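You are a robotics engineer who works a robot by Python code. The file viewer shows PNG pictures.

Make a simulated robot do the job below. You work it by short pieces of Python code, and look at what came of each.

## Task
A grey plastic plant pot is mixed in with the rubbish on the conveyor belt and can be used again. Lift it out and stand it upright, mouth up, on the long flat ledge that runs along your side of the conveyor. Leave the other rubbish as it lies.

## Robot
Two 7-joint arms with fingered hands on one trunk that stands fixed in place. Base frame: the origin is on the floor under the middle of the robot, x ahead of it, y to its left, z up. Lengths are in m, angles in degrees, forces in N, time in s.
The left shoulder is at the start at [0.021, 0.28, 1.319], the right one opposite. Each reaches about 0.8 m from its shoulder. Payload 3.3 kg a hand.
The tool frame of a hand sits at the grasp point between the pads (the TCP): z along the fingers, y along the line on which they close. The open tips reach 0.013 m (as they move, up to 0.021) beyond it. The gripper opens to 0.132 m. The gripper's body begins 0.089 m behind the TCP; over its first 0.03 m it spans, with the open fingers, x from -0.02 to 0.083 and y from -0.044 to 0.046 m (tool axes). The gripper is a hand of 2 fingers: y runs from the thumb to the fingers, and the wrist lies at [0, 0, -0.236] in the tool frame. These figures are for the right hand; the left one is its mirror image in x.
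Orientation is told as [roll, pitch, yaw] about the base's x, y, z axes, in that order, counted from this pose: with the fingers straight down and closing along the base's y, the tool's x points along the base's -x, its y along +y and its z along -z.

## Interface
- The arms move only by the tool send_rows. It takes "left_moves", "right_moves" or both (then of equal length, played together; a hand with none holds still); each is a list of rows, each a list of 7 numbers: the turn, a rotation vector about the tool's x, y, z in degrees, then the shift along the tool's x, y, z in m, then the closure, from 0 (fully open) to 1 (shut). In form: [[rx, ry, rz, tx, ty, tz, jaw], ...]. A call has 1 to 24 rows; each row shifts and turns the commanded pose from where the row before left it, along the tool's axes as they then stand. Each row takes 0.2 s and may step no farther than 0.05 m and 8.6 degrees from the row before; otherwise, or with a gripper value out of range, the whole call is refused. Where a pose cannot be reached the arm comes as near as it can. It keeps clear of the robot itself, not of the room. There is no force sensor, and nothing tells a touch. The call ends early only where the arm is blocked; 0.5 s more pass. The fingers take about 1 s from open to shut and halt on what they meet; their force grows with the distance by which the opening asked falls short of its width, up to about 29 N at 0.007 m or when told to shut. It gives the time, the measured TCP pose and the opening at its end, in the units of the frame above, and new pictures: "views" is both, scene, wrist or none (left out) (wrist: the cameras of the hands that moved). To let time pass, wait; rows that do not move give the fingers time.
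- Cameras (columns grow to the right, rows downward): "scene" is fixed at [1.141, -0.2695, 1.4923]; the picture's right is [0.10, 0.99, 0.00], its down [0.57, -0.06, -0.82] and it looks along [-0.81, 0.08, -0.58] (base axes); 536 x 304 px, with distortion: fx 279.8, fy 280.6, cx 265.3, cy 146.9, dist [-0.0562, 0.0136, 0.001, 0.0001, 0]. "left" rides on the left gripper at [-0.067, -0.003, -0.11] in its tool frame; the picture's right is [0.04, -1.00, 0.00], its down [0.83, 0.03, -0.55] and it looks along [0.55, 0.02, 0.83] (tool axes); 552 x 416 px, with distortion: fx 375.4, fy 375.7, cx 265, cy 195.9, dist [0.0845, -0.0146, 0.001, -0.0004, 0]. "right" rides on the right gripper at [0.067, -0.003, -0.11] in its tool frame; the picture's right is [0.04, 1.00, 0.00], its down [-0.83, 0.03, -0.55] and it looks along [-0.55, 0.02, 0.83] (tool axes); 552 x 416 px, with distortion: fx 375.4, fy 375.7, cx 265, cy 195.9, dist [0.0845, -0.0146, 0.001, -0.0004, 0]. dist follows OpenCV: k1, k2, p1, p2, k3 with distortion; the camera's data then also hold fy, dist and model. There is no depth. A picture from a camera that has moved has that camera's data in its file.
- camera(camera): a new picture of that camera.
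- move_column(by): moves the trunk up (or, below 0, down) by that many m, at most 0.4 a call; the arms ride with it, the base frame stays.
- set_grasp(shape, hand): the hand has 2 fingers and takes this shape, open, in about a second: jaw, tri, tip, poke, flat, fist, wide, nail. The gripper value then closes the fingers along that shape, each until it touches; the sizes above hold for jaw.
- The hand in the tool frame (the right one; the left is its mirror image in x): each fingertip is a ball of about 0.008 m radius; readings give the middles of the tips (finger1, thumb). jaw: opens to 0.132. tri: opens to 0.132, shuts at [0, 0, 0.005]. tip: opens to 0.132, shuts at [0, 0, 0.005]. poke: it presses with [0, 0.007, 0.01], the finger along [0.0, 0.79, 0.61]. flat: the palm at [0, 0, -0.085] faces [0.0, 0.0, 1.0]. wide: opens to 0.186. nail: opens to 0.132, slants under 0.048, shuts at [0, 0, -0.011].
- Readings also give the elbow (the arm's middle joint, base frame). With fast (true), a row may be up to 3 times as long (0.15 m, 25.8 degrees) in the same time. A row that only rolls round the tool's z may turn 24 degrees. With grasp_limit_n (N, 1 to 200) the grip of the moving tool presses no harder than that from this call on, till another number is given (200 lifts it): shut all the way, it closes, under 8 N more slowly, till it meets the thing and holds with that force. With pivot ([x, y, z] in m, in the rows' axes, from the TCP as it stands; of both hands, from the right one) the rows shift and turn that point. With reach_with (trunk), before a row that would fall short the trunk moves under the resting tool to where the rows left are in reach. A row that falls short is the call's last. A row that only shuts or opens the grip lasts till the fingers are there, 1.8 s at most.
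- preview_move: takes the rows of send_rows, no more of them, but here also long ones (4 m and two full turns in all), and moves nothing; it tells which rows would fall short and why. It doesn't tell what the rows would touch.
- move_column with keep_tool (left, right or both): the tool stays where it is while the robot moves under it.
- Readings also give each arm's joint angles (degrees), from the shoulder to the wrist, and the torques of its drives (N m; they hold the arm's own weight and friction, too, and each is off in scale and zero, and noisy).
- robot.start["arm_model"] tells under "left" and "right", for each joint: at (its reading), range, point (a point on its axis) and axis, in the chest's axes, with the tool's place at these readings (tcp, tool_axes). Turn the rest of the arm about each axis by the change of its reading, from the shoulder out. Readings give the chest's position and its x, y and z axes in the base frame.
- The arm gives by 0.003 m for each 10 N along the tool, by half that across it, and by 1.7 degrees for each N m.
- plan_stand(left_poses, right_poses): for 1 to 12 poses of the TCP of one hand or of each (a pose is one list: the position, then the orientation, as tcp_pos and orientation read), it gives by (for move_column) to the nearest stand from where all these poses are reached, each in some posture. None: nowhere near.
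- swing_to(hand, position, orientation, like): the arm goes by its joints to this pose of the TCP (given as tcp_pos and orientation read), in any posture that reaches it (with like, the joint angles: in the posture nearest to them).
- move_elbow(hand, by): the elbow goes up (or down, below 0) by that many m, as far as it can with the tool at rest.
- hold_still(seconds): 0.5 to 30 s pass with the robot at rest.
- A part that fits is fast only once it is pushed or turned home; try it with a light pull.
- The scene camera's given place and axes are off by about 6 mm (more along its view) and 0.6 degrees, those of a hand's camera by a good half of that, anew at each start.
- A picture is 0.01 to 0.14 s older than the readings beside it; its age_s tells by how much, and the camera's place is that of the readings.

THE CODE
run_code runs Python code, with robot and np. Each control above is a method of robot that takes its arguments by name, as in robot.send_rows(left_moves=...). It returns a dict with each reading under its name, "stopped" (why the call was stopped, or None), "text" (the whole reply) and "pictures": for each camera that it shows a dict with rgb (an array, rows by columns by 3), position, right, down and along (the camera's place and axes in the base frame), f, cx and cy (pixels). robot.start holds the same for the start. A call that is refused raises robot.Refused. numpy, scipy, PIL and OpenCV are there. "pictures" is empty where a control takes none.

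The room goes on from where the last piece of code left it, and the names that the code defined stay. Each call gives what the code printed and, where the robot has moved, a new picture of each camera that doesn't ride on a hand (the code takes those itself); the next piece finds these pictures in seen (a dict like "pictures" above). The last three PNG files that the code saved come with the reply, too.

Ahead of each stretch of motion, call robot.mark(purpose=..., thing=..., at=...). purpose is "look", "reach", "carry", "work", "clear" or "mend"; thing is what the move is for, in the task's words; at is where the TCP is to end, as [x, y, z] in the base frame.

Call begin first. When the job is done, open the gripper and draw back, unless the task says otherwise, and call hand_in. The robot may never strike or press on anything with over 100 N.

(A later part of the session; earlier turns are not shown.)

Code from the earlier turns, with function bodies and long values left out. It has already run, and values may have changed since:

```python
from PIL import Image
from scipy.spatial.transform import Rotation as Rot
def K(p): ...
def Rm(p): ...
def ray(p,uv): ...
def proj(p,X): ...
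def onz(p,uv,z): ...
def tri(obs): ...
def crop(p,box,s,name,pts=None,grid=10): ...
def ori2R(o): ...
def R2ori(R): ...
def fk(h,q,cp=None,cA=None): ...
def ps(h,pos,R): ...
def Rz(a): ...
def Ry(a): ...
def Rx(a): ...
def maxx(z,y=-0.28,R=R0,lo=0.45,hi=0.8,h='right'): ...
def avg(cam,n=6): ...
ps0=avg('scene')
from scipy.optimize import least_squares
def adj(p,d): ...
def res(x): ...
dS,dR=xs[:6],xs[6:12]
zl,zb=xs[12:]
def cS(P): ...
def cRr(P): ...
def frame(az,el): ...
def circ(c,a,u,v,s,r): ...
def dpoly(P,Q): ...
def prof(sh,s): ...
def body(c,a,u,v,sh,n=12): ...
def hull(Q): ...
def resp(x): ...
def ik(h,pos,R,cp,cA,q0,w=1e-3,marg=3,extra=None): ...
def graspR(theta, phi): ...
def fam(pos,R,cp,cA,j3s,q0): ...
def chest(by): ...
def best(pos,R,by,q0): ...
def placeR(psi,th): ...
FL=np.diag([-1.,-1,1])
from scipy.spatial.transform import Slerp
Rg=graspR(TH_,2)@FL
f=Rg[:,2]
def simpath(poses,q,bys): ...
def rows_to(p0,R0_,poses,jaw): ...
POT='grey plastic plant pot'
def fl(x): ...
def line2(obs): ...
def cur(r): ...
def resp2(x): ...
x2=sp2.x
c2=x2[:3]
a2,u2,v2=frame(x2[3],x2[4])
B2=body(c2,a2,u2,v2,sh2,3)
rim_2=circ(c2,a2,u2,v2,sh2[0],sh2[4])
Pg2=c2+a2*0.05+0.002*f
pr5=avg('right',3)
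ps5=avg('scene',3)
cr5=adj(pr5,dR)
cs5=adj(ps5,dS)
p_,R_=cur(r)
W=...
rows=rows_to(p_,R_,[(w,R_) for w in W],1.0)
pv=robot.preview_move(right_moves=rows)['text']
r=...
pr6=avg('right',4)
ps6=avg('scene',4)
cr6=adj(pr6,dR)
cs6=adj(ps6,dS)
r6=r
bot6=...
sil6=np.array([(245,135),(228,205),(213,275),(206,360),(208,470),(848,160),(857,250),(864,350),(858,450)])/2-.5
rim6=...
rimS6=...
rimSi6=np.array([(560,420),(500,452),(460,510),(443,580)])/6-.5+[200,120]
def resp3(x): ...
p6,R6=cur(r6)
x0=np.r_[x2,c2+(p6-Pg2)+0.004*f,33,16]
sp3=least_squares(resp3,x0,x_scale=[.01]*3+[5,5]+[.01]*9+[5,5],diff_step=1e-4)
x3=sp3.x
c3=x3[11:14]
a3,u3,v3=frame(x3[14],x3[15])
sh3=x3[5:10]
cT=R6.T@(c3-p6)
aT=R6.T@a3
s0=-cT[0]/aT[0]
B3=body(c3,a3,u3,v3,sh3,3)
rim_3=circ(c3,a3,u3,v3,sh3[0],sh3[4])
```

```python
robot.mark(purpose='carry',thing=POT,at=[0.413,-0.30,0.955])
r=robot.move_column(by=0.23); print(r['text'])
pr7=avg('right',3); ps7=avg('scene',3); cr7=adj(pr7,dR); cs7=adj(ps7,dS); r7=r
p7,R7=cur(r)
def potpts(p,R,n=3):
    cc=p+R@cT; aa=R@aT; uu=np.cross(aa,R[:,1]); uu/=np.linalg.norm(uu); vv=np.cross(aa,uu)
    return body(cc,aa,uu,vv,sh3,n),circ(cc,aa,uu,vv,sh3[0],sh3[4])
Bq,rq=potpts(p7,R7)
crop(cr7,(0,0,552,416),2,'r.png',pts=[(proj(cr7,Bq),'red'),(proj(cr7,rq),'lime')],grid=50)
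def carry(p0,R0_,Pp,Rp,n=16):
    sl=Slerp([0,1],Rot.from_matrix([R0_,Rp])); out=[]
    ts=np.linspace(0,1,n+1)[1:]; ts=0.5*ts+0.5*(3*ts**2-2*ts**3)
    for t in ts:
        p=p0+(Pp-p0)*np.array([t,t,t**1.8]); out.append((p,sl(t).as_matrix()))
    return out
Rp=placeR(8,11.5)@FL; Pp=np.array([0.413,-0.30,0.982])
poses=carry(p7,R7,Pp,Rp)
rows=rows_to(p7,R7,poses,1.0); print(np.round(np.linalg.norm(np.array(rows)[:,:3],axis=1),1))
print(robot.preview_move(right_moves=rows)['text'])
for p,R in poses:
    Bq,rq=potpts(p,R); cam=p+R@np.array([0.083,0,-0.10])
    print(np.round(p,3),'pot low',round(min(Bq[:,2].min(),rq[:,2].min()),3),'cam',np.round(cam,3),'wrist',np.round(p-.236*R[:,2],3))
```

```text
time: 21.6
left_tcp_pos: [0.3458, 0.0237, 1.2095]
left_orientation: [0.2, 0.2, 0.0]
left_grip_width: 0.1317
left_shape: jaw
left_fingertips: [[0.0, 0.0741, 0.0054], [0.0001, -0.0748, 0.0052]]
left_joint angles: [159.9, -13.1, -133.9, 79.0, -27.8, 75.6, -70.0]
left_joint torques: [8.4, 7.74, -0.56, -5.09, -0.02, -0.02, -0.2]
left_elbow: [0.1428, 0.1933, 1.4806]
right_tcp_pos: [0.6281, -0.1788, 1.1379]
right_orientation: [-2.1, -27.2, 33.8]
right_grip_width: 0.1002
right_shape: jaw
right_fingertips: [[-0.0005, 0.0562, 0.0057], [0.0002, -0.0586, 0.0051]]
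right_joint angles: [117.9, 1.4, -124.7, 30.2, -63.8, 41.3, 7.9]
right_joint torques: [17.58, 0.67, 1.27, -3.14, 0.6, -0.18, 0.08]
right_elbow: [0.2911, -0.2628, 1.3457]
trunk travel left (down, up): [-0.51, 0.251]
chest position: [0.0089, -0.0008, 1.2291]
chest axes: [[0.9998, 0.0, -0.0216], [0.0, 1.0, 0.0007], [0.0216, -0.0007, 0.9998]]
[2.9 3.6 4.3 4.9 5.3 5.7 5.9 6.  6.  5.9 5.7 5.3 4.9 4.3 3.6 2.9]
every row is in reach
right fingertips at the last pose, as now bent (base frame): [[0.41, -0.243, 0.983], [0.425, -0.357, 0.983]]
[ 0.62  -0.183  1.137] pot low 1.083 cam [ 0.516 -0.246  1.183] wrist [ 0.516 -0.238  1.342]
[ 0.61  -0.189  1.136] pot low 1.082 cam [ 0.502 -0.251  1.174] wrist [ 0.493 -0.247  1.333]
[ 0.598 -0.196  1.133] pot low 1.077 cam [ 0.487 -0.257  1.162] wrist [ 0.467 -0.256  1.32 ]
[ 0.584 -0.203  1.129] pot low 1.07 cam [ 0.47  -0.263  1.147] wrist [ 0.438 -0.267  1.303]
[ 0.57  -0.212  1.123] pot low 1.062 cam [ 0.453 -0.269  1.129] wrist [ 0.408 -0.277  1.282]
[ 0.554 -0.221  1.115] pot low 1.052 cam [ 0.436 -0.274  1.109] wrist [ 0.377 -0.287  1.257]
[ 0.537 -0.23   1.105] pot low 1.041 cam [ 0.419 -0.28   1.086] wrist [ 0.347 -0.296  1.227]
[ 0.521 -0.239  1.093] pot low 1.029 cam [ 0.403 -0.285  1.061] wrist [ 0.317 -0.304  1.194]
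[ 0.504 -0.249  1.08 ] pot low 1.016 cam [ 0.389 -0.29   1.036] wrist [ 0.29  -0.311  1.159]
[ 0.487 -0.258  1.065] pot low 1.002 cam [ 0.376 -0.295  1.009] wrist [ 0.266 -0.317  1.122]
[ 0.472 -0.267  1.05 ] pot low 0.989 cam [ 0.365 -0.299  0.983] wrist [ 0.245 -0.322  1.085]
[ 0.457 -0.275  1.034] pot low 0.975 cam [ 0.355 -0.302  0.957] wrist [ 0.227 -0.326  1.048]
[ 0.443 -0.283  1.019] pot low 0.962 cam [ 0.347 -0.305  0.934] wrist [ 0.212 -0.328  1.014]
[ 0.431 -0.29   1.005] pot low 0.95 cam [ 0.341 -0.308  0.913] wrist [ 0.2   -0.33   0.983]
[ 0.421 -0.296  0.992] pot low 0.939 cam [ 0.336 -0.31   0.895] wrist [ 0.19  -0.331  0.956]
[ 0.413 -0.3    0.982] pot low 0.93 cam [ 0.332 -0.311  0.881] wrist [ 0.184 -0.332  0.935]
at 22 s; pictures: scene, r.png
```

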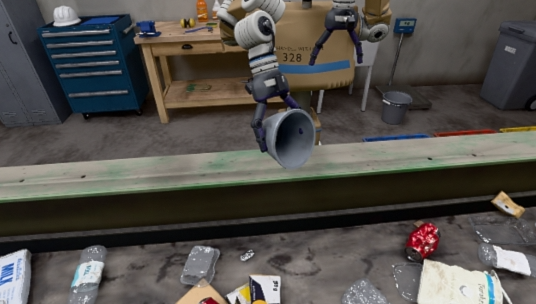

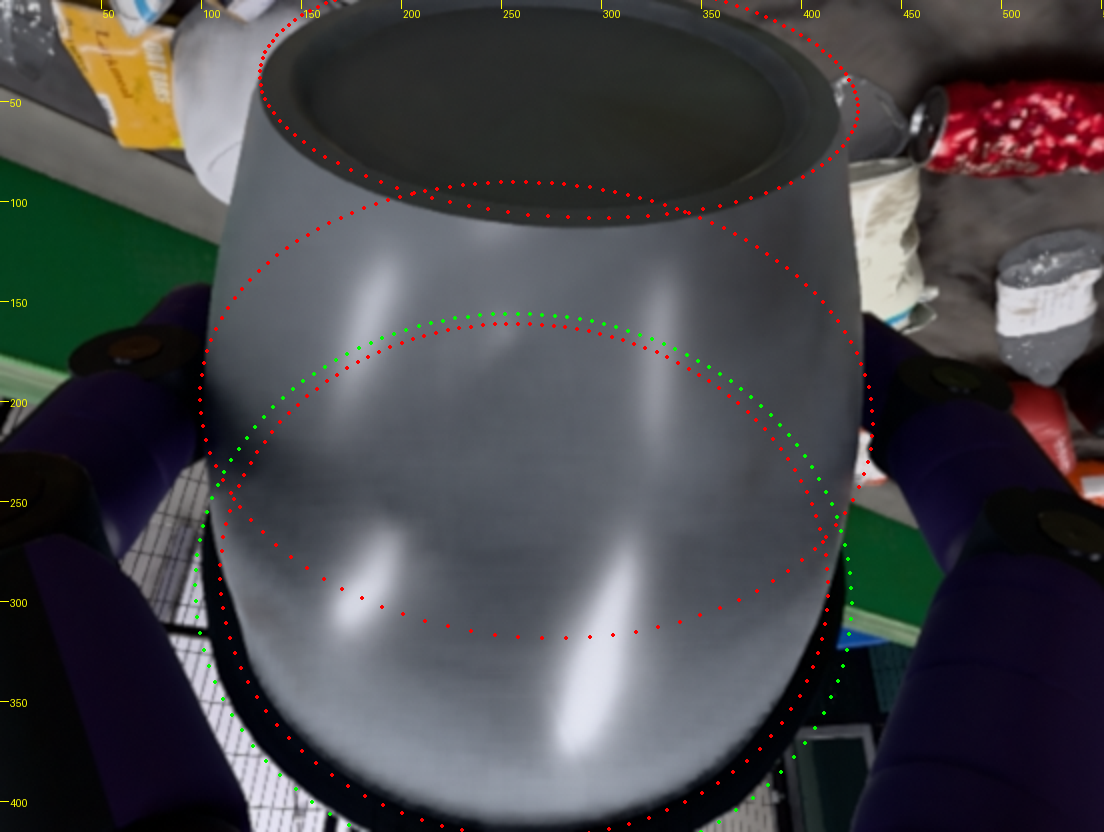

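```python
def carry(p0,R0_,Pp,Rp,n=17):
    sl=Slerp([0,1],Rot.from_matrix([R0_,Rp])); out=[]
    sm=lambda t:0.4*t+0.6*(3*t**2-2*t**3)
    for t in np.linspace(0,1,n+1)[1:]:
        s=sm(min(1,t/0.88)); tz=sm(t)**2.2
        out.append((p0+(Pp-p0)*np.array([s,s,tz]),sl(s).as_matrix()))
    return out
Rp=placeR(6,11.5)@FL; Pp=np.array([0.411,-0.30,0.977])
poses=carry(p7,R7,Pp,Rp)
rows=rows_to(p7,R7,poses,1.0); print(np.round(np.linalg.norm(np.array(rows)[:,:3],axis=1),1))
pv=robot.preview_move(right_moves=rows)['text']; print(pv)
for p,R in poses[-6:]: print(np.round(p,3),'cam',np.round(p+R@np.array([0.083,0,-0.10]),3))
if pv.startswith('every row'):
    robot.mark(purpose='carry',thing=POT,at=[0.411,-0.30,0.955])
    r=robot.send_rows(right_moves=rows,grasp_limit_n=12,views='none'); print(r['text'])
pr8=avg('right',3); ps8=avg('scene',4); cr8=adj(pr8,dR); cs8=adj(ps8,dS); r8=r
p8,R8=cur(r); Bq,rq=potpts(p8,R8)
crop(cr8,(0,0,552,416),2,'r.png',pts=[(proj(cr8,Bq),'red'),(proj(cr8,rq),'lime')],grid=50)
crop(cs8,(180,70,300,190),8,'s.png',grid=10)
```

```text
[2.7 3.8 4.7 5.4 6.  6.4 6.7 6.8 6.7 6.4 6.  5.4 4.7 3.7 2.6 0.  0. ]
every row is in reach
right fingertips at the last pose, as now bent (base frame): [[0.41, -0.243, 0.978], [0.421, -0.357, 0.978]]
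[ 0.441 -0.283  1.051] cam [ 0.345 -0.302  0.966]
[ 0.428 -0.29   1.033] cam [ 0.338 -0.305  0.941]
[ 0.418 -0.296  1.016] cam [ 0.333 -0.307  0.919]
[ 0.411 -0.3    1.001] cam [ 0.33  -0.309  0.899]
[ 0.411 -0.3    0.987] cam [ 0.33  -0.309  0.886]
[ 0.411 -0.3    0.977] cam [ 0.33  -0.309  0.876]
time: 26.1
left_tcp_pos: [0.3452, 0.0226, 1.2095]
left_orientation: [0.2, 0.2, 0.0]
left_grip_width: 0.1317
left_shape: jaw
left_fingertips: [[0.0, 0.0741, 0.0054], [0.0001, -0.0748, 0.0052]]
left_joint angles: [159.7, -13.1, -134.3, 78.6, -27.8, 76.0, -70.3]
left_joint torques: [8.0, 7.51, -0.89, -4.88, 0.03, -0.11, -0.2]
left_elbow: [0.1439, 0.1972, 1.4797]
right_tcp_pos: [0.411, -0.2999, 0.9746]
right_orientation: [178.8, -78.6, -172.7]
right_grip_width: 0.0972
right_shape: jaw
right_fingertips: [[-0.0005, 0.0562, 0.0057], [0.0001, -0.0573, 0.0048]]
right_joint angles: [7.1, 50.6, -76.4, 113.6, 74.8, 2.2, -61.2]
right_joint torques: [4.54, 5.19, 1.98, 3.95, 0.76, 0.49, 0.05]
right_elbow: [0.0505, -0.487, 1.0254]
right joints allow a turn about the tool's z of: [240.0, -110.0]
trunk travel left (down, up): [-0.51, 0.251]
chest position: [0.0063, -0.002, 1.2278]
chest axes: [[0.9998, 0.0, -0.0199], [0.0, 1.0, 0.0018], [0.0199, -0.0018, 0.9998]]
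at 26 s; pictures: scene, r.png, s.png
```

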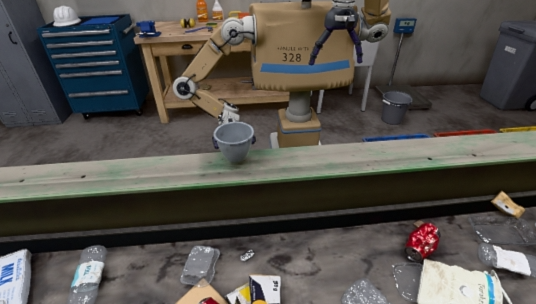

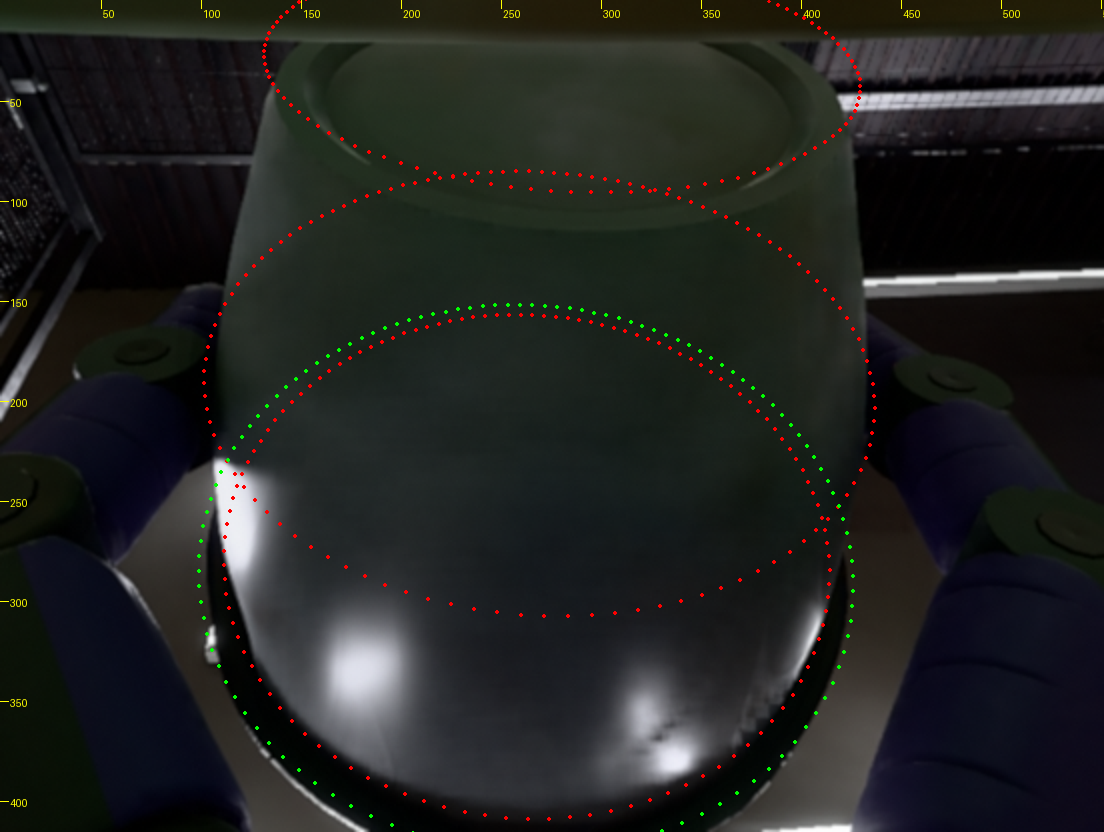

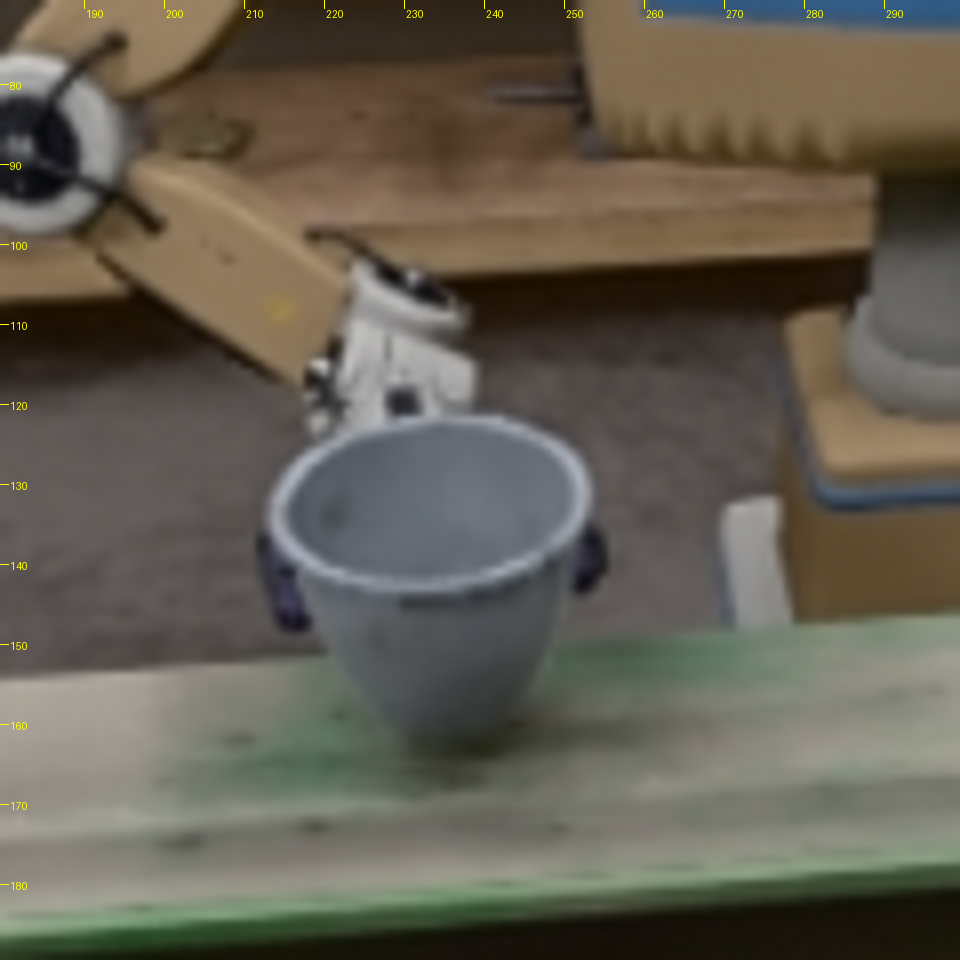

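```python
im=(255*(pr8['rgb']/255.)**0.5).astype(np.uint8); q8=dict(cr8); q8['rgb']=im
bot8=np.array([(300,52),(277,80),(277,115),(310,158),(380,194),(480,220),(600,231),(700,222),(780,196),(830,155),(844,115),(830,78),(795,46)])/2-.5
sil8=np.array([(255,130),(236,215),(222,290),(215,450),(853,170),(861,260),(866,340)])/2-.5
rim8=np.array([(205,600),(210,660),(232,715),(270,765),(330,810),(843,570),(838,640),(812,710),(765,780)])/2-.5
rimS8=np.array([(270,515),(290,470),(350,432),(440,416),(520,424),(575,455),(593,495),(570,545),(500,581),(420,595),(340,585),(290,555)])/8-.5+[180,70]
silS8=np.array([(322,635),(355,690),(395,730),(445,742),(500,725),(535,680),(560,620)])/8-.5+[180,70]
def pose8(x):
    aa=np.array([np.tan(np.radians(x[3])),np.tan(np.radians(x[4])),1]); aa/=np.linalg.norm(aa)
    uu=np.cross([0,1,0],aa); uu/=np.linalg.norm(uu); return x[:3],aa,uu,np.cross(aa,uu)
def resp4(x):
    c,a,u,v=pose8(x); h,r0,r1,b,Rr=sh3
    rim=np.vstack([circ(c,a,u,v,h,Rr),circ(c,a,u,v,h-.004,Rr)]); B=body(c,a,u,v,sh3)
    cc=adj(cr8,np.r_[x[5:8],0,0,0])
    return np.r_[dpoly(bot8,proj(cc,circ(c,a,u,v,0,r0)))*.5,dpoly(sil8,hull(proj(cc,B)))*.3,dpoly(rim8,hull(proj(cc,rim)))*.4,dpoly(rimS8,hull(proj(cs8,rim)))*1.2,dpoly(silS8,hull(proj(cs8,B)))*.8,x[5:8]/.002]
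s4=least_squares(resp4,np.r_[p8+R8@cT,0,0,0,0,0],x_scale=[.01]*3+[5,5]+[.01]*3,diff_step=None)
x4=s4.x; print(np.round(x4,4),np.round(s4.fun,1)); print('predicted base',p8+R8@cT,R8@aT)
c4,a4,u4,v4=pose8(x4); B4=body(c4,a4,u4,v4,sh3,3); r4=circ(c4,a4,u4,v4,sh3[0],sh3[4])
print('cam',cr8['position'],'edge ray z at x=.352',[ (cr8['position']+d*(0.352-cr8['position'][0])/d[0]).round(4) for d in ray(cr8,[(50,18),(280,20.5),(500,17.5)])])
crop(q8,(0,0,552,416),2,'r.png',pts=[(proj(adj(cr8,np.r_[x4[5:8],0,0,0]),B4),'red')],grid=50)
crop(cs8,(180,70,300,190),8,'s.png',grid=10,pts=[(proj(cs8,B4),'red'),(proj(cs8,r4),'lime')])
```

```text
[ 4.1110e-01 -2.9560e-01  9.2810e-01 -1.1893e+00 -5.4830e-01  6.0000e-04
  1.5000e-03 -7.0000e-04] [ 1.7  0.9  0.   0.8  0.3  0.1  0.1  0.2  0.2  1.   0.1  1.5  2.2  0.5
  0.1  0.   1.   0.2  0.1  0.1  1.5  0.3  1.1  1.2  0.4  1.4  1.7  1.2
  0.1  1.2  1.   0.6  0.7  0.7  1.1  1.1  0.7  0.8  0.6  0.7  1.4  0.5
  0.3  0.   0.4  0.   0.6  0.7  0.3  0.7 -0.4]
predicted base [ 0.41244669 -0.29596469  0.92295297] [-0.01042374 -0.00576772  0.99992904]
cam [ 0.31458171 -0.31122068  0.8863217 ] edge ray z at x=.352 [array([ 0.352 , -0.3262,  0.9004]), array([ 0.352 , -0.3055,  0.9002]), array([ 0.352 , -0.2835,  0.9003])]
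at 26 s; pictures: r.png, s.png
```

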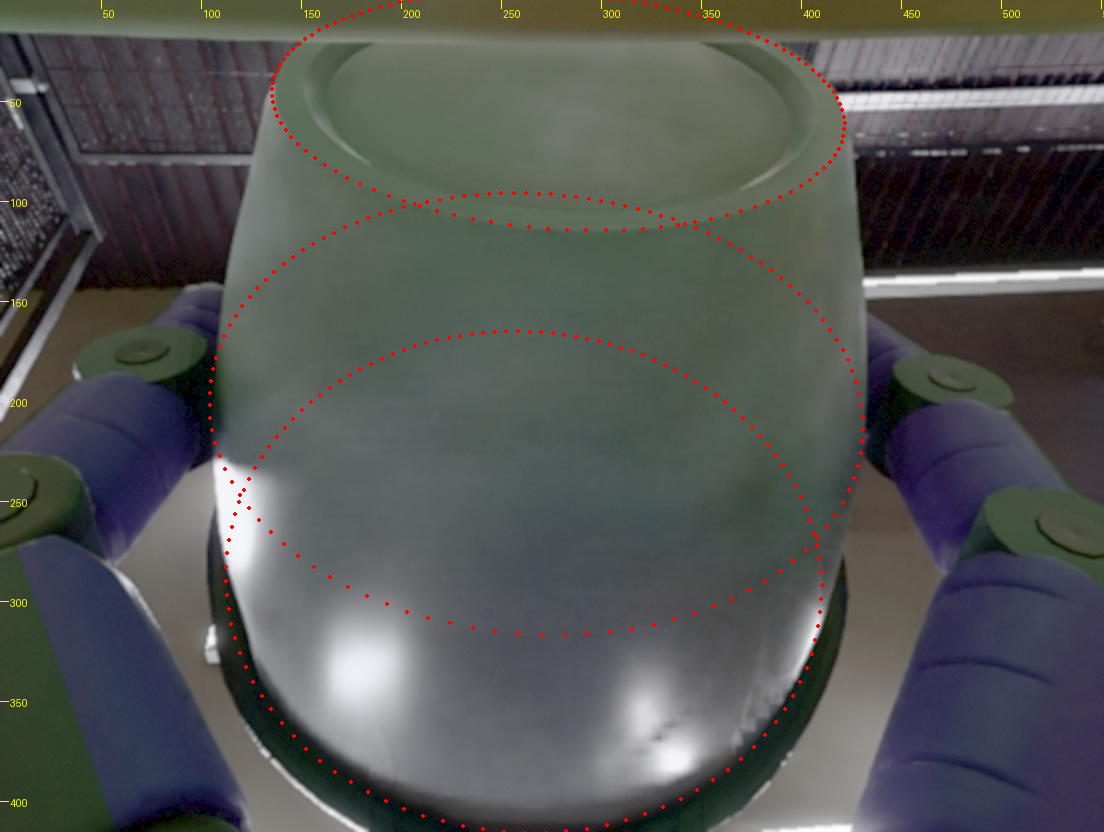

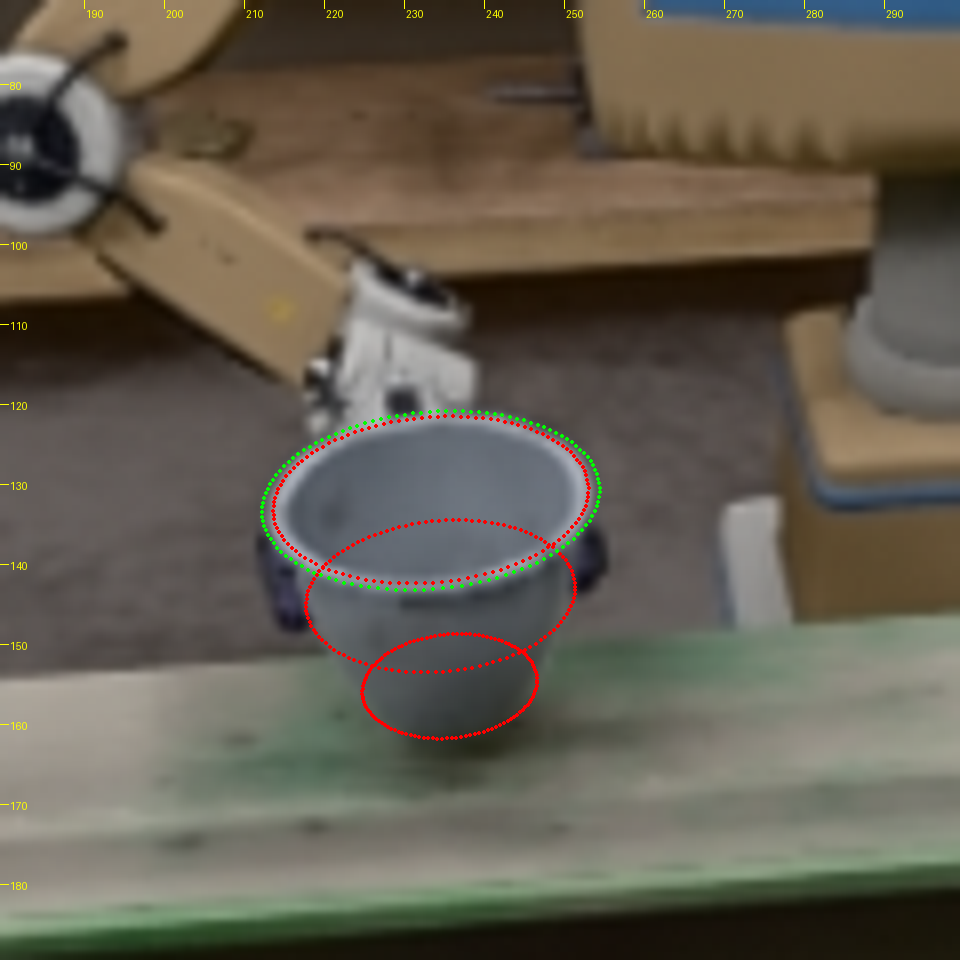

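```python
p_,R_=cur(r)
W=[p_+d for d in np.array([[.002,0,-.009],[.003,0,-.017],[.004,0,-.022],[.004,0,-.0255]])]
rows=rows_to(p_,R_,[(w,R_) for w in W],1.0)
pv=robot.preview_move(right_moves=rows)['text']; print(pv)
if pv.startswith('every row'):
    robot.mark(purpose='carry',thing=POT,at=fl(W[-1]))
    r=robot.send_rows(right_moves=rows,grasp_limit_n=12,views='none'); print(r['text'])
pr9=avg('right',3); ps9=avg('scene',4); cr9=adj(pr9,dR); cs9=adj(ps9,dS); r9=r
p9,R9=cur(r); d=p9-p8
q9=dict(cr9); q9['rgb']=(255*(pr9['rgb']/255.)**0.5).astype(np.uint8)
crop(q9,(0,0,552,416),2,'r.png',grid=50)
crop(cs9,(180,70,300,190),8,'s.png',grid=10,pts=[(proj(cs9,r4+d),'lime')])
print(d,c4+d)
```

```text
every row is in reach
right fingertips at the last pose, as now bent (base frame): [[0.414, -0.243, 0.953], [0.425, -0.356, 0.952]]
time: 27.3
left_tcp_pos: [0.3451, 0.0226, 1.2096]
left_orientation: [0.2, 0.2, 0.0]
left_grip_width: 0.1317
left_shape: jaw
left_fingertips: [[0.0, 0.0741, 0.0054], [0.0001, -0.0748, 0.0052]]
left_joint angles: [159.6, -13.1, -134.3, 78.7, -27.8, 75.8, -70.3]
left_joint torques: [7.77, 7.75, -0.69, -4.65, 0.03, -0.12, -0.17]
left_elbow: [0.1422, 0.195, 1.4822]
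right_tcp_pos: [0.4162, -0.2996, 0.952]
right_orientation: [178.5, -78.5, -172.6]
right_grip_width: 0.0972
right_shape: jaw
right_fingertips: [[-0.0005, 0.0562, 0.0057], [0.0001, -0.0573, 0.0048]]
right_joint angles: [1.5, 46.3, -67.6, 106.7, 69.0, 6.2, -58.4]
right_joint torques: [3.8, 5.38, 2.17, 3.76, 0.82, 0.54, 0.02]
right_elbow: [0.038, -0.4727, 1.0077]
right joints allow a turn about the tool's z of: [240.0, -110.0]
trunk travel left (down, up): [-0.51, 0.251]
chest position: [0.0067, -0.0027, 1.2289]
chest axes: [[0.9998, 0.0001, -0.0196], [0.0, 1.0, 0.0017], [0.0196, -0.0017, 0.9998]]
[ 0.0052  0.0003 -0.0226] [ 0.41628506 -0.29534255  0.90548561]
at 27 s; pictures: scene, r.png, s.png
```

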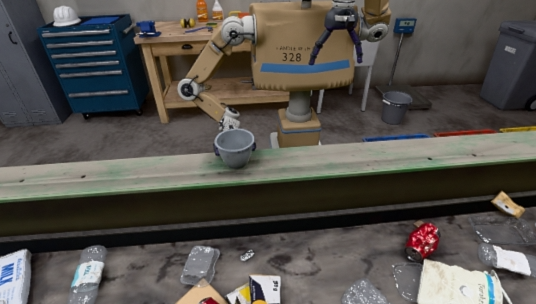

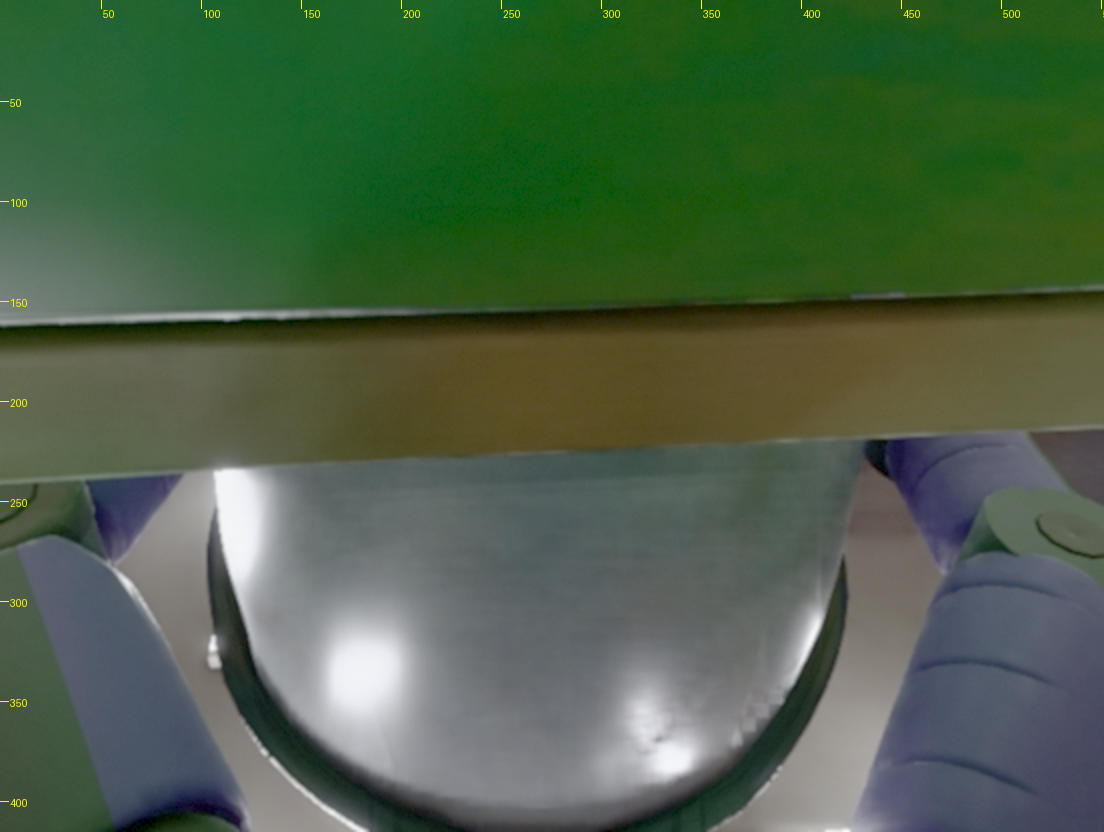

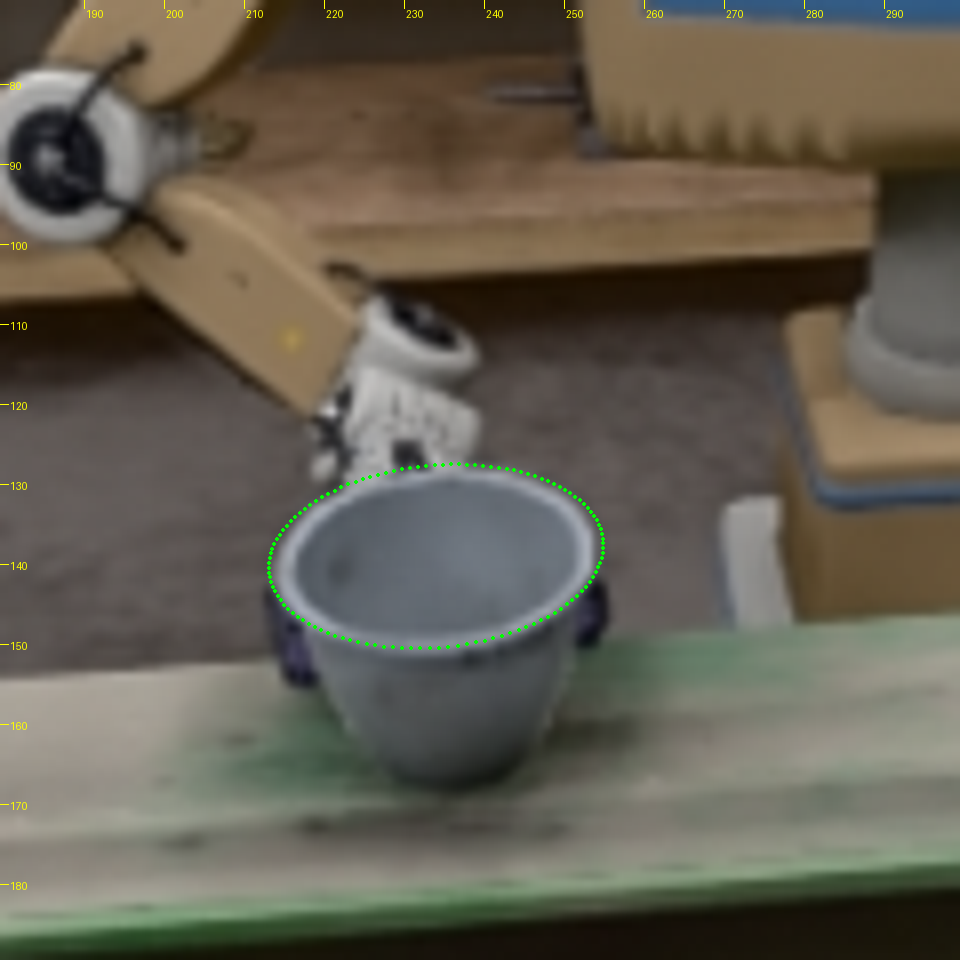

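```python
print('ledge near top edge',line2([(cr8,(280,20.5)),(cr9,(280,225.5))]), cr9['position'])
print([(cr9['position']+d*(0.352-cr9['position'][0])/d[0]).round(4) for d in ray(cr9,[(280,225.5),(280,153)])])
p_,R_=cur(r)
hd=Rz(6)@np.array([1.,0,0])
pb=p_+[0,0,-.004]
W=[pb-hd*s+[0,dy,dz] for s,dy,dz in [(0.01,0,0),(0.032,0,0),(0.06,0,.002),(0.088,-.003,.006),(0.11,-.008,.012),(0.122,-.012,.016)]]
rows=rows_to(p_,R_,[(p_+[0,0,-.002],R_),(pb,R_),(pb,R_)]+[(w,R_) for w in W],[1,1,0]+[0]*6)
print(robot.preview_move(right_moves=rows)['text'])
```

```text
ledge near top edge [0.34995435 0.89944036] [ 0.318883   -0.31121753  0.86262233]
[array([ 0.352 , -0.3043,  0.9019]), array([ 0.352 , -0.3052,  0.8892])]
every row is in reach
right fingertips at the last pose, as now bent (base frame): [[0.293, -0.268, 0.965], [0.303, -0.38, 0.964]]
at 27 s; pictures: scene
```

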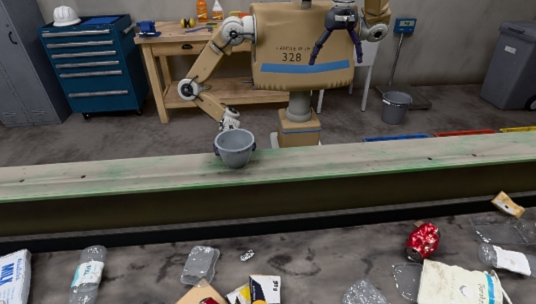

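```python
pb=p_+[0,0,-.005]
robot.mark(purpose='carry',thing=POT,at=fl(pb))
r=robot.send_rows(right_moves=rows_to(p_,R_,[(p_+[0,0,-.003],R_),(pb,R_)],1.0),grasp_limit_n=12,views='none'); print(r['right_tcp_pos'],r['right_grip_width'],r['stopped'])
pr10=avg('right',2)
robot.mark(purpose='clear',thing=POT,at=fl(pb-hd*0.122+[0,-.012,.016]))
r=robot.send_rows(right_moves=[[0,0,0,0,0,0,0.0]],views='none'); print(r['right_tcp_pos'],r['right_grip_width'],r['stopped'])
pr11=avg('right',3); ps11=avg('scene',4); cs11=adj(ps11,dS)
g=lambda p:(255*(p['rgb']/255.)**0.5).astype(np.uint8)
Image.fromarray(np.hstack([g(pr9),g(pr10),g(pr11)])).save('r.png')
crop(cs11,(180,70,300,190),8,'s.png',grid=10)
```

```text
[0.4141, -0.2989, 0.9465] 0.096 None
[0.414, -0.299, 0.9465] 0.1305 None
at 29 s; pictures: scene, r.png, s.png
```

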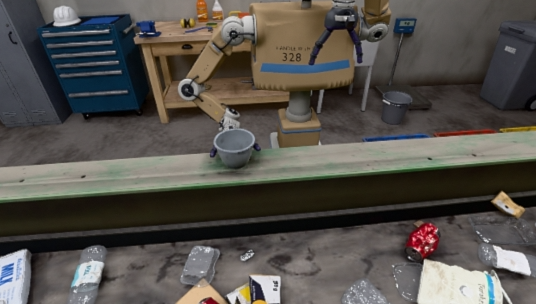

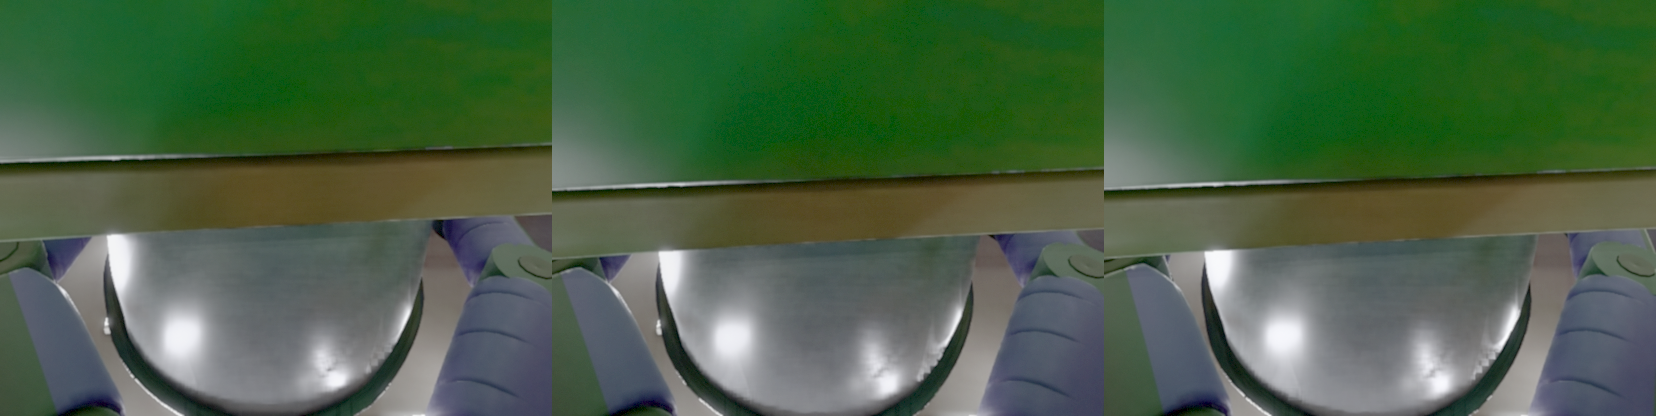

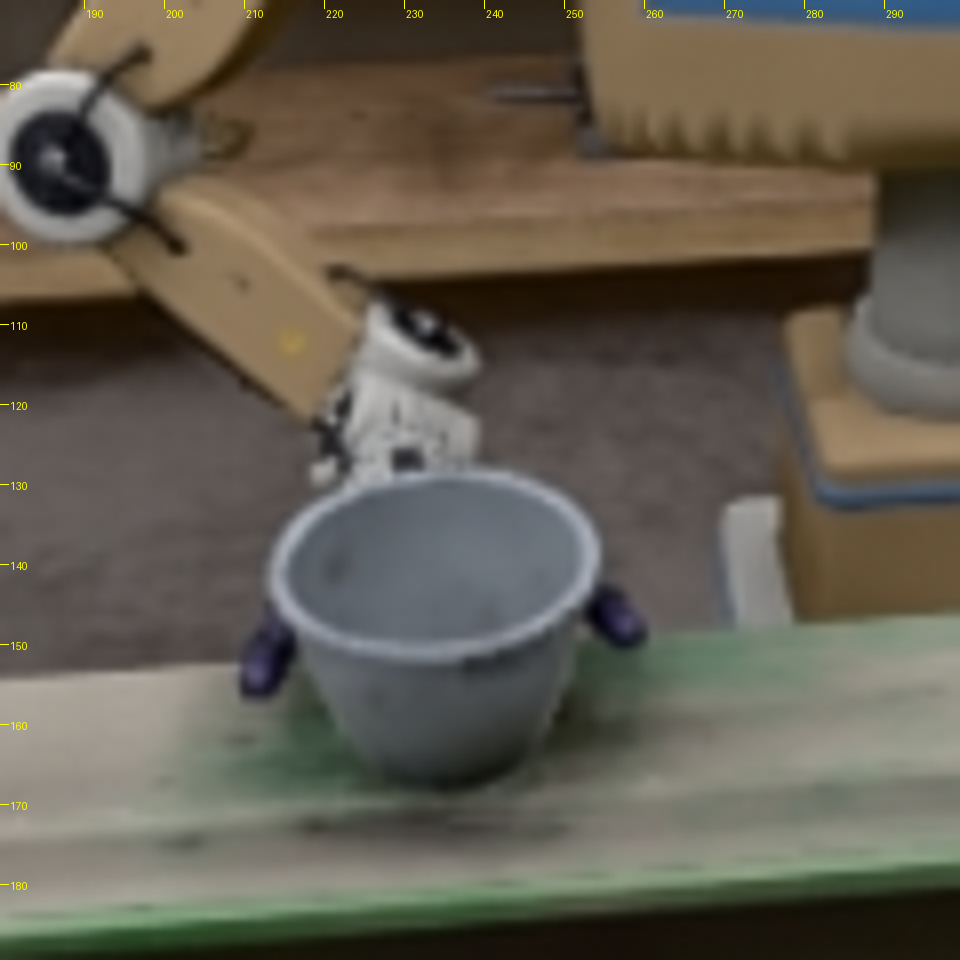

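```python
p_,R_=cur(r)
W=[p_-hd*s+[0,dy,dz] for s,dy,dz in [(0.01,0,0),(0.032,0,0),(0.06,0,.002),(0.088,-.003,.006),(0.112,-.008,.012),(0.128,-.012,.016)]]
rows=rows_to(p_,R_,[(w,R_) for w in W],0.0)
pv=robot.preview_move(right_moves=rows)['text']; print(pv)
if pv.startswith('every row'):
    robot.mark(purpose='clear',thing=POT,at=fl(W[-1]))
    r=robot.send_rows(right_moves=rows,views='none'); print(r['text'])
pr12=avg('right',3); ps12=avg('scene',6); cs12=adj(ps12,dS); cr12=adj(pr12,dR)
cF=np.array([0.414,-0.296,zl]); aF,uF,vF=np.array([0,0,1.]),np.array([1.,0,0]),np.array([0,1.,0])
crop(cs12,(180,70,300,190),8,'s.png',grid=10,pts=[(proj(cs12,circ(cF,aF,uF,vF,sh3[0],sh3[4]))[::3],'lime'),(proj(cs12,circ(cF,aF,uF,vF,0,sh3[1]))[::4],'red')])
Image.fromarray(g(pr12)).resize((1104,832)).save('r.png')
D=np.abs(ps12['rgb'].astype(int)-ps0['rgb'].astype(int)).clip(0,85)*3
Image.fromarray(np.vstack([ps0['rgb'][180:],ps12['rgb'][180:],D[180:].astype(np.uint8)])).resize((1608,1116),Image.BICUBIC).save('d.png')
```

```text
every row is in reach
right fingertips at the last pose, as now bent (base frame): [[0.284, -0.25, 0.963], [0.298, -0.397, 0.963]]
time: 30.9
left_tcp_pos: [0.3452, 0.0225, 1.2096]
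left_orientation: [0.2, 0.2, 0.0]
left_grip_width: 0.1317
left_shape: jaw
left_fingertips: [[0.0, 0.0741, 0.0054], [0.0001, -0.0748, 0.0052]]
left_joint angles: [159.5, -13.2, -134.5, 78.4, -27.7, 76.0, -70.4]
left_joint torques: [7.7, 7.89, -0.67, -4.7, 0.03, -0.17, -0.15]
left_elbow: [0.1423, 0.1946, 1.4817]
right_tcp_pos: [0.2851, -0.3239, 0.9632]
right_orientation: [178.8, -78.7, -172.6]
right_grip_width: 0.1311
right_shape: jaw
right_fingertips: [[0.0, 0.0745, 0.005], [-0.0001, -0.0742, 0.0049]]
right_joint angles: [-32.2, 50.6, -52.5, 119.8, 70.1, 25.2, -63.9]
right_joint torques: [-0.59, 4.53, 0.29, 3.76, 0.62, 0.63, 0.1]
right_elbow: [-0.0714, -0.4921, 1.0507]
right joints allow a turn about the tool's z of: [240.0, -110.0]
trunk travel left (down, up): [-0.51, 0.251]
chest position: [0.0065, -0.0029, 1.2285]
chest axes: [[0.9998, 0.0001, -0.0189], [-0.0001, 1.0, 0.0018], [0.0189, -0.0018, 0.9998]]
at 31 s; pictures: scene, s.png, r.png, d.png
```

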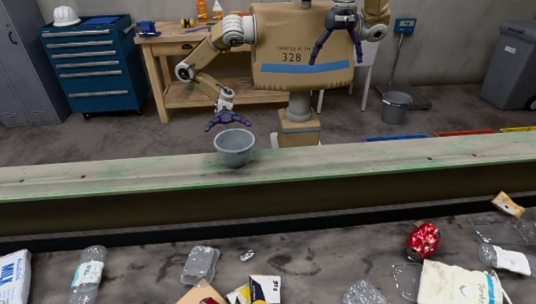

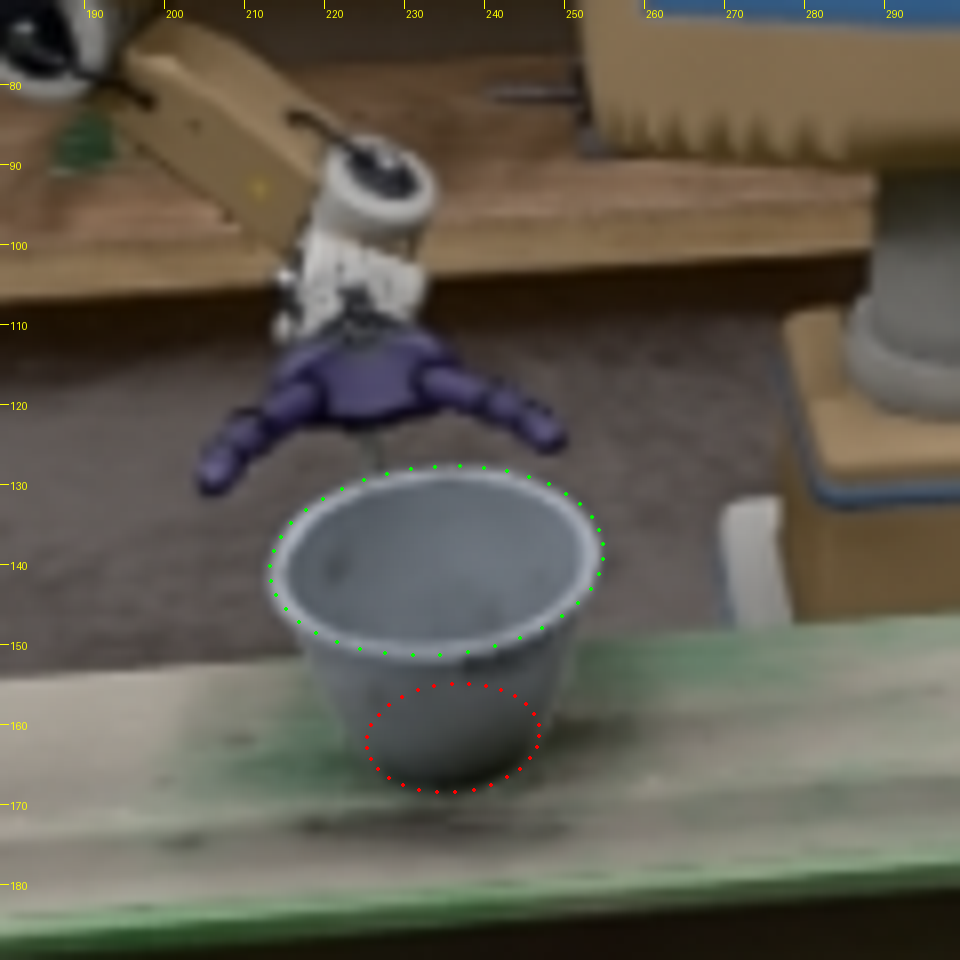

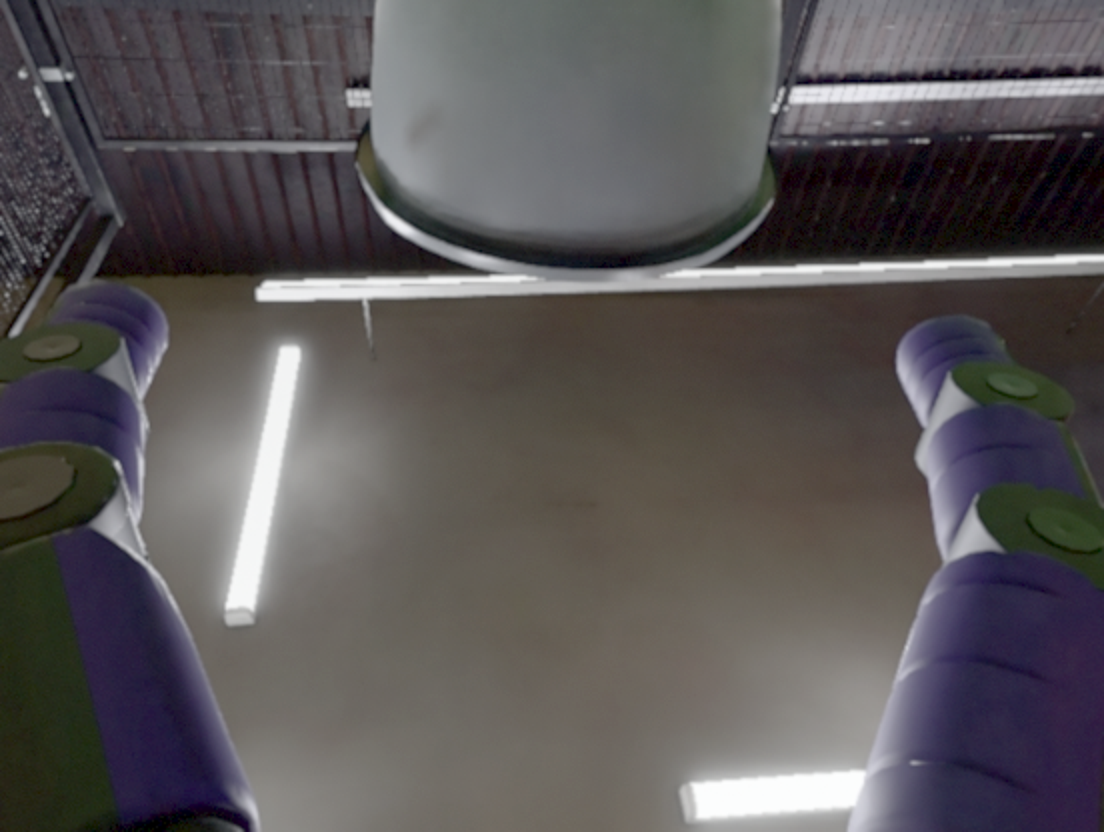

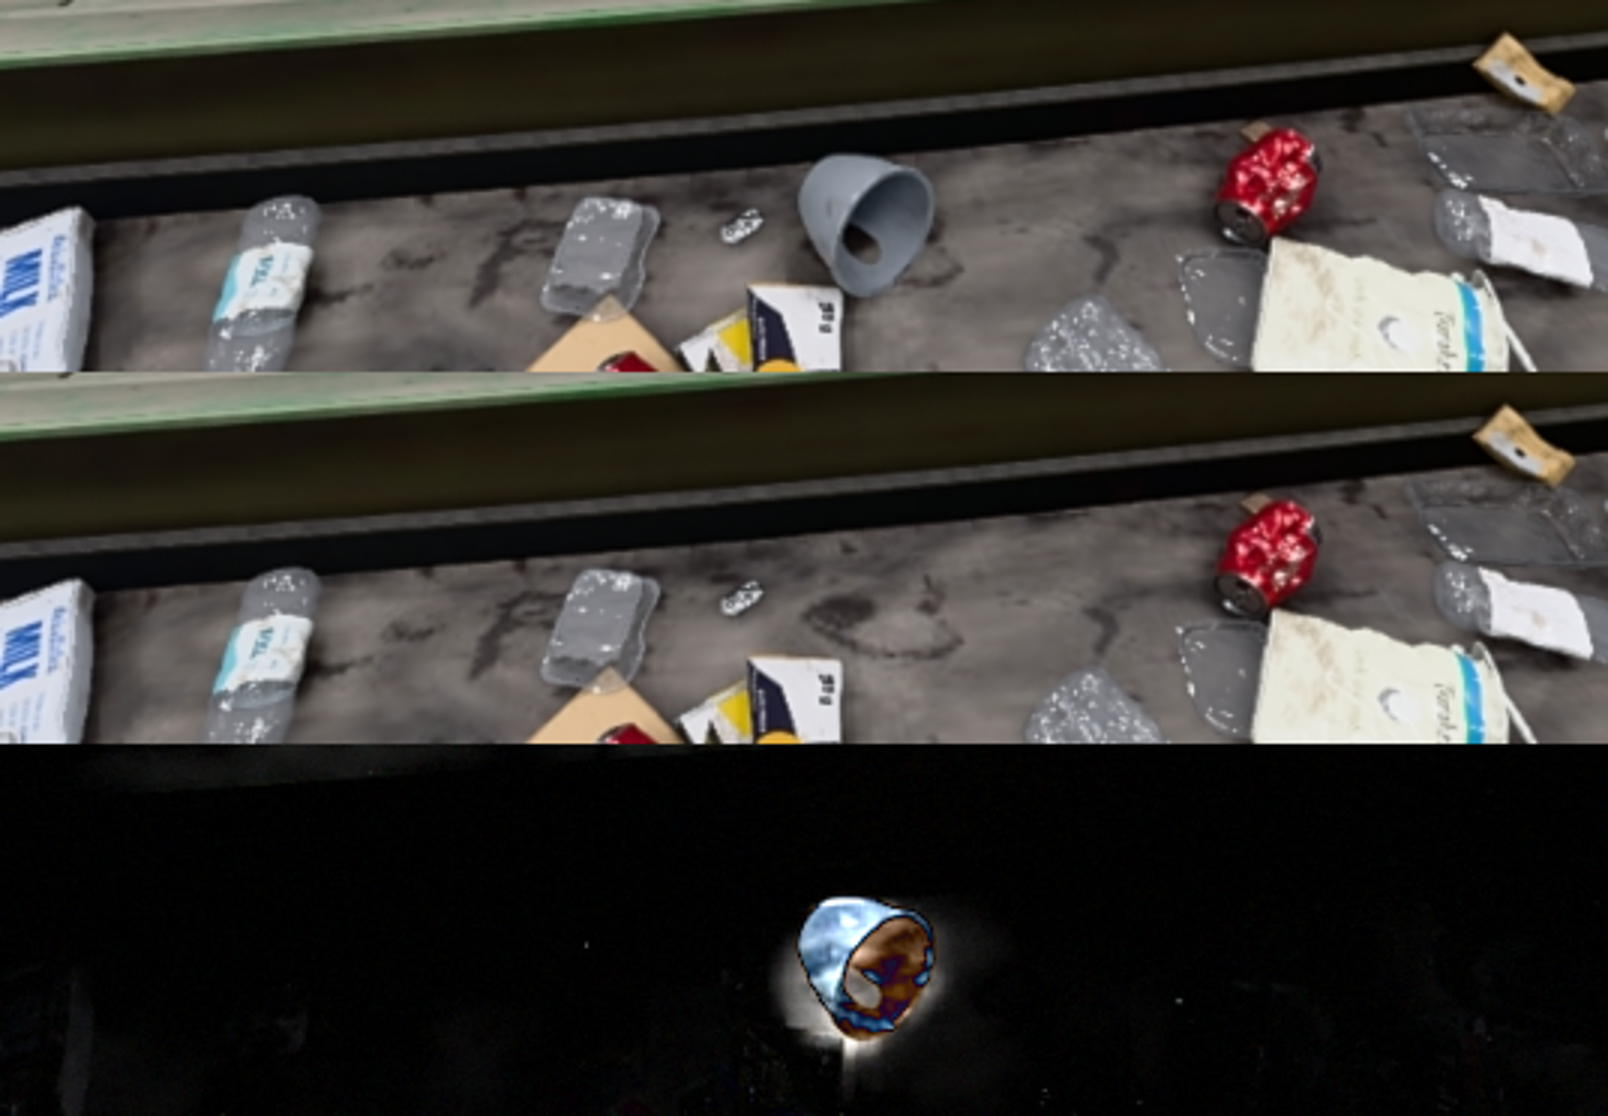

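Request:
hand_in()

```text
Handed in.
```

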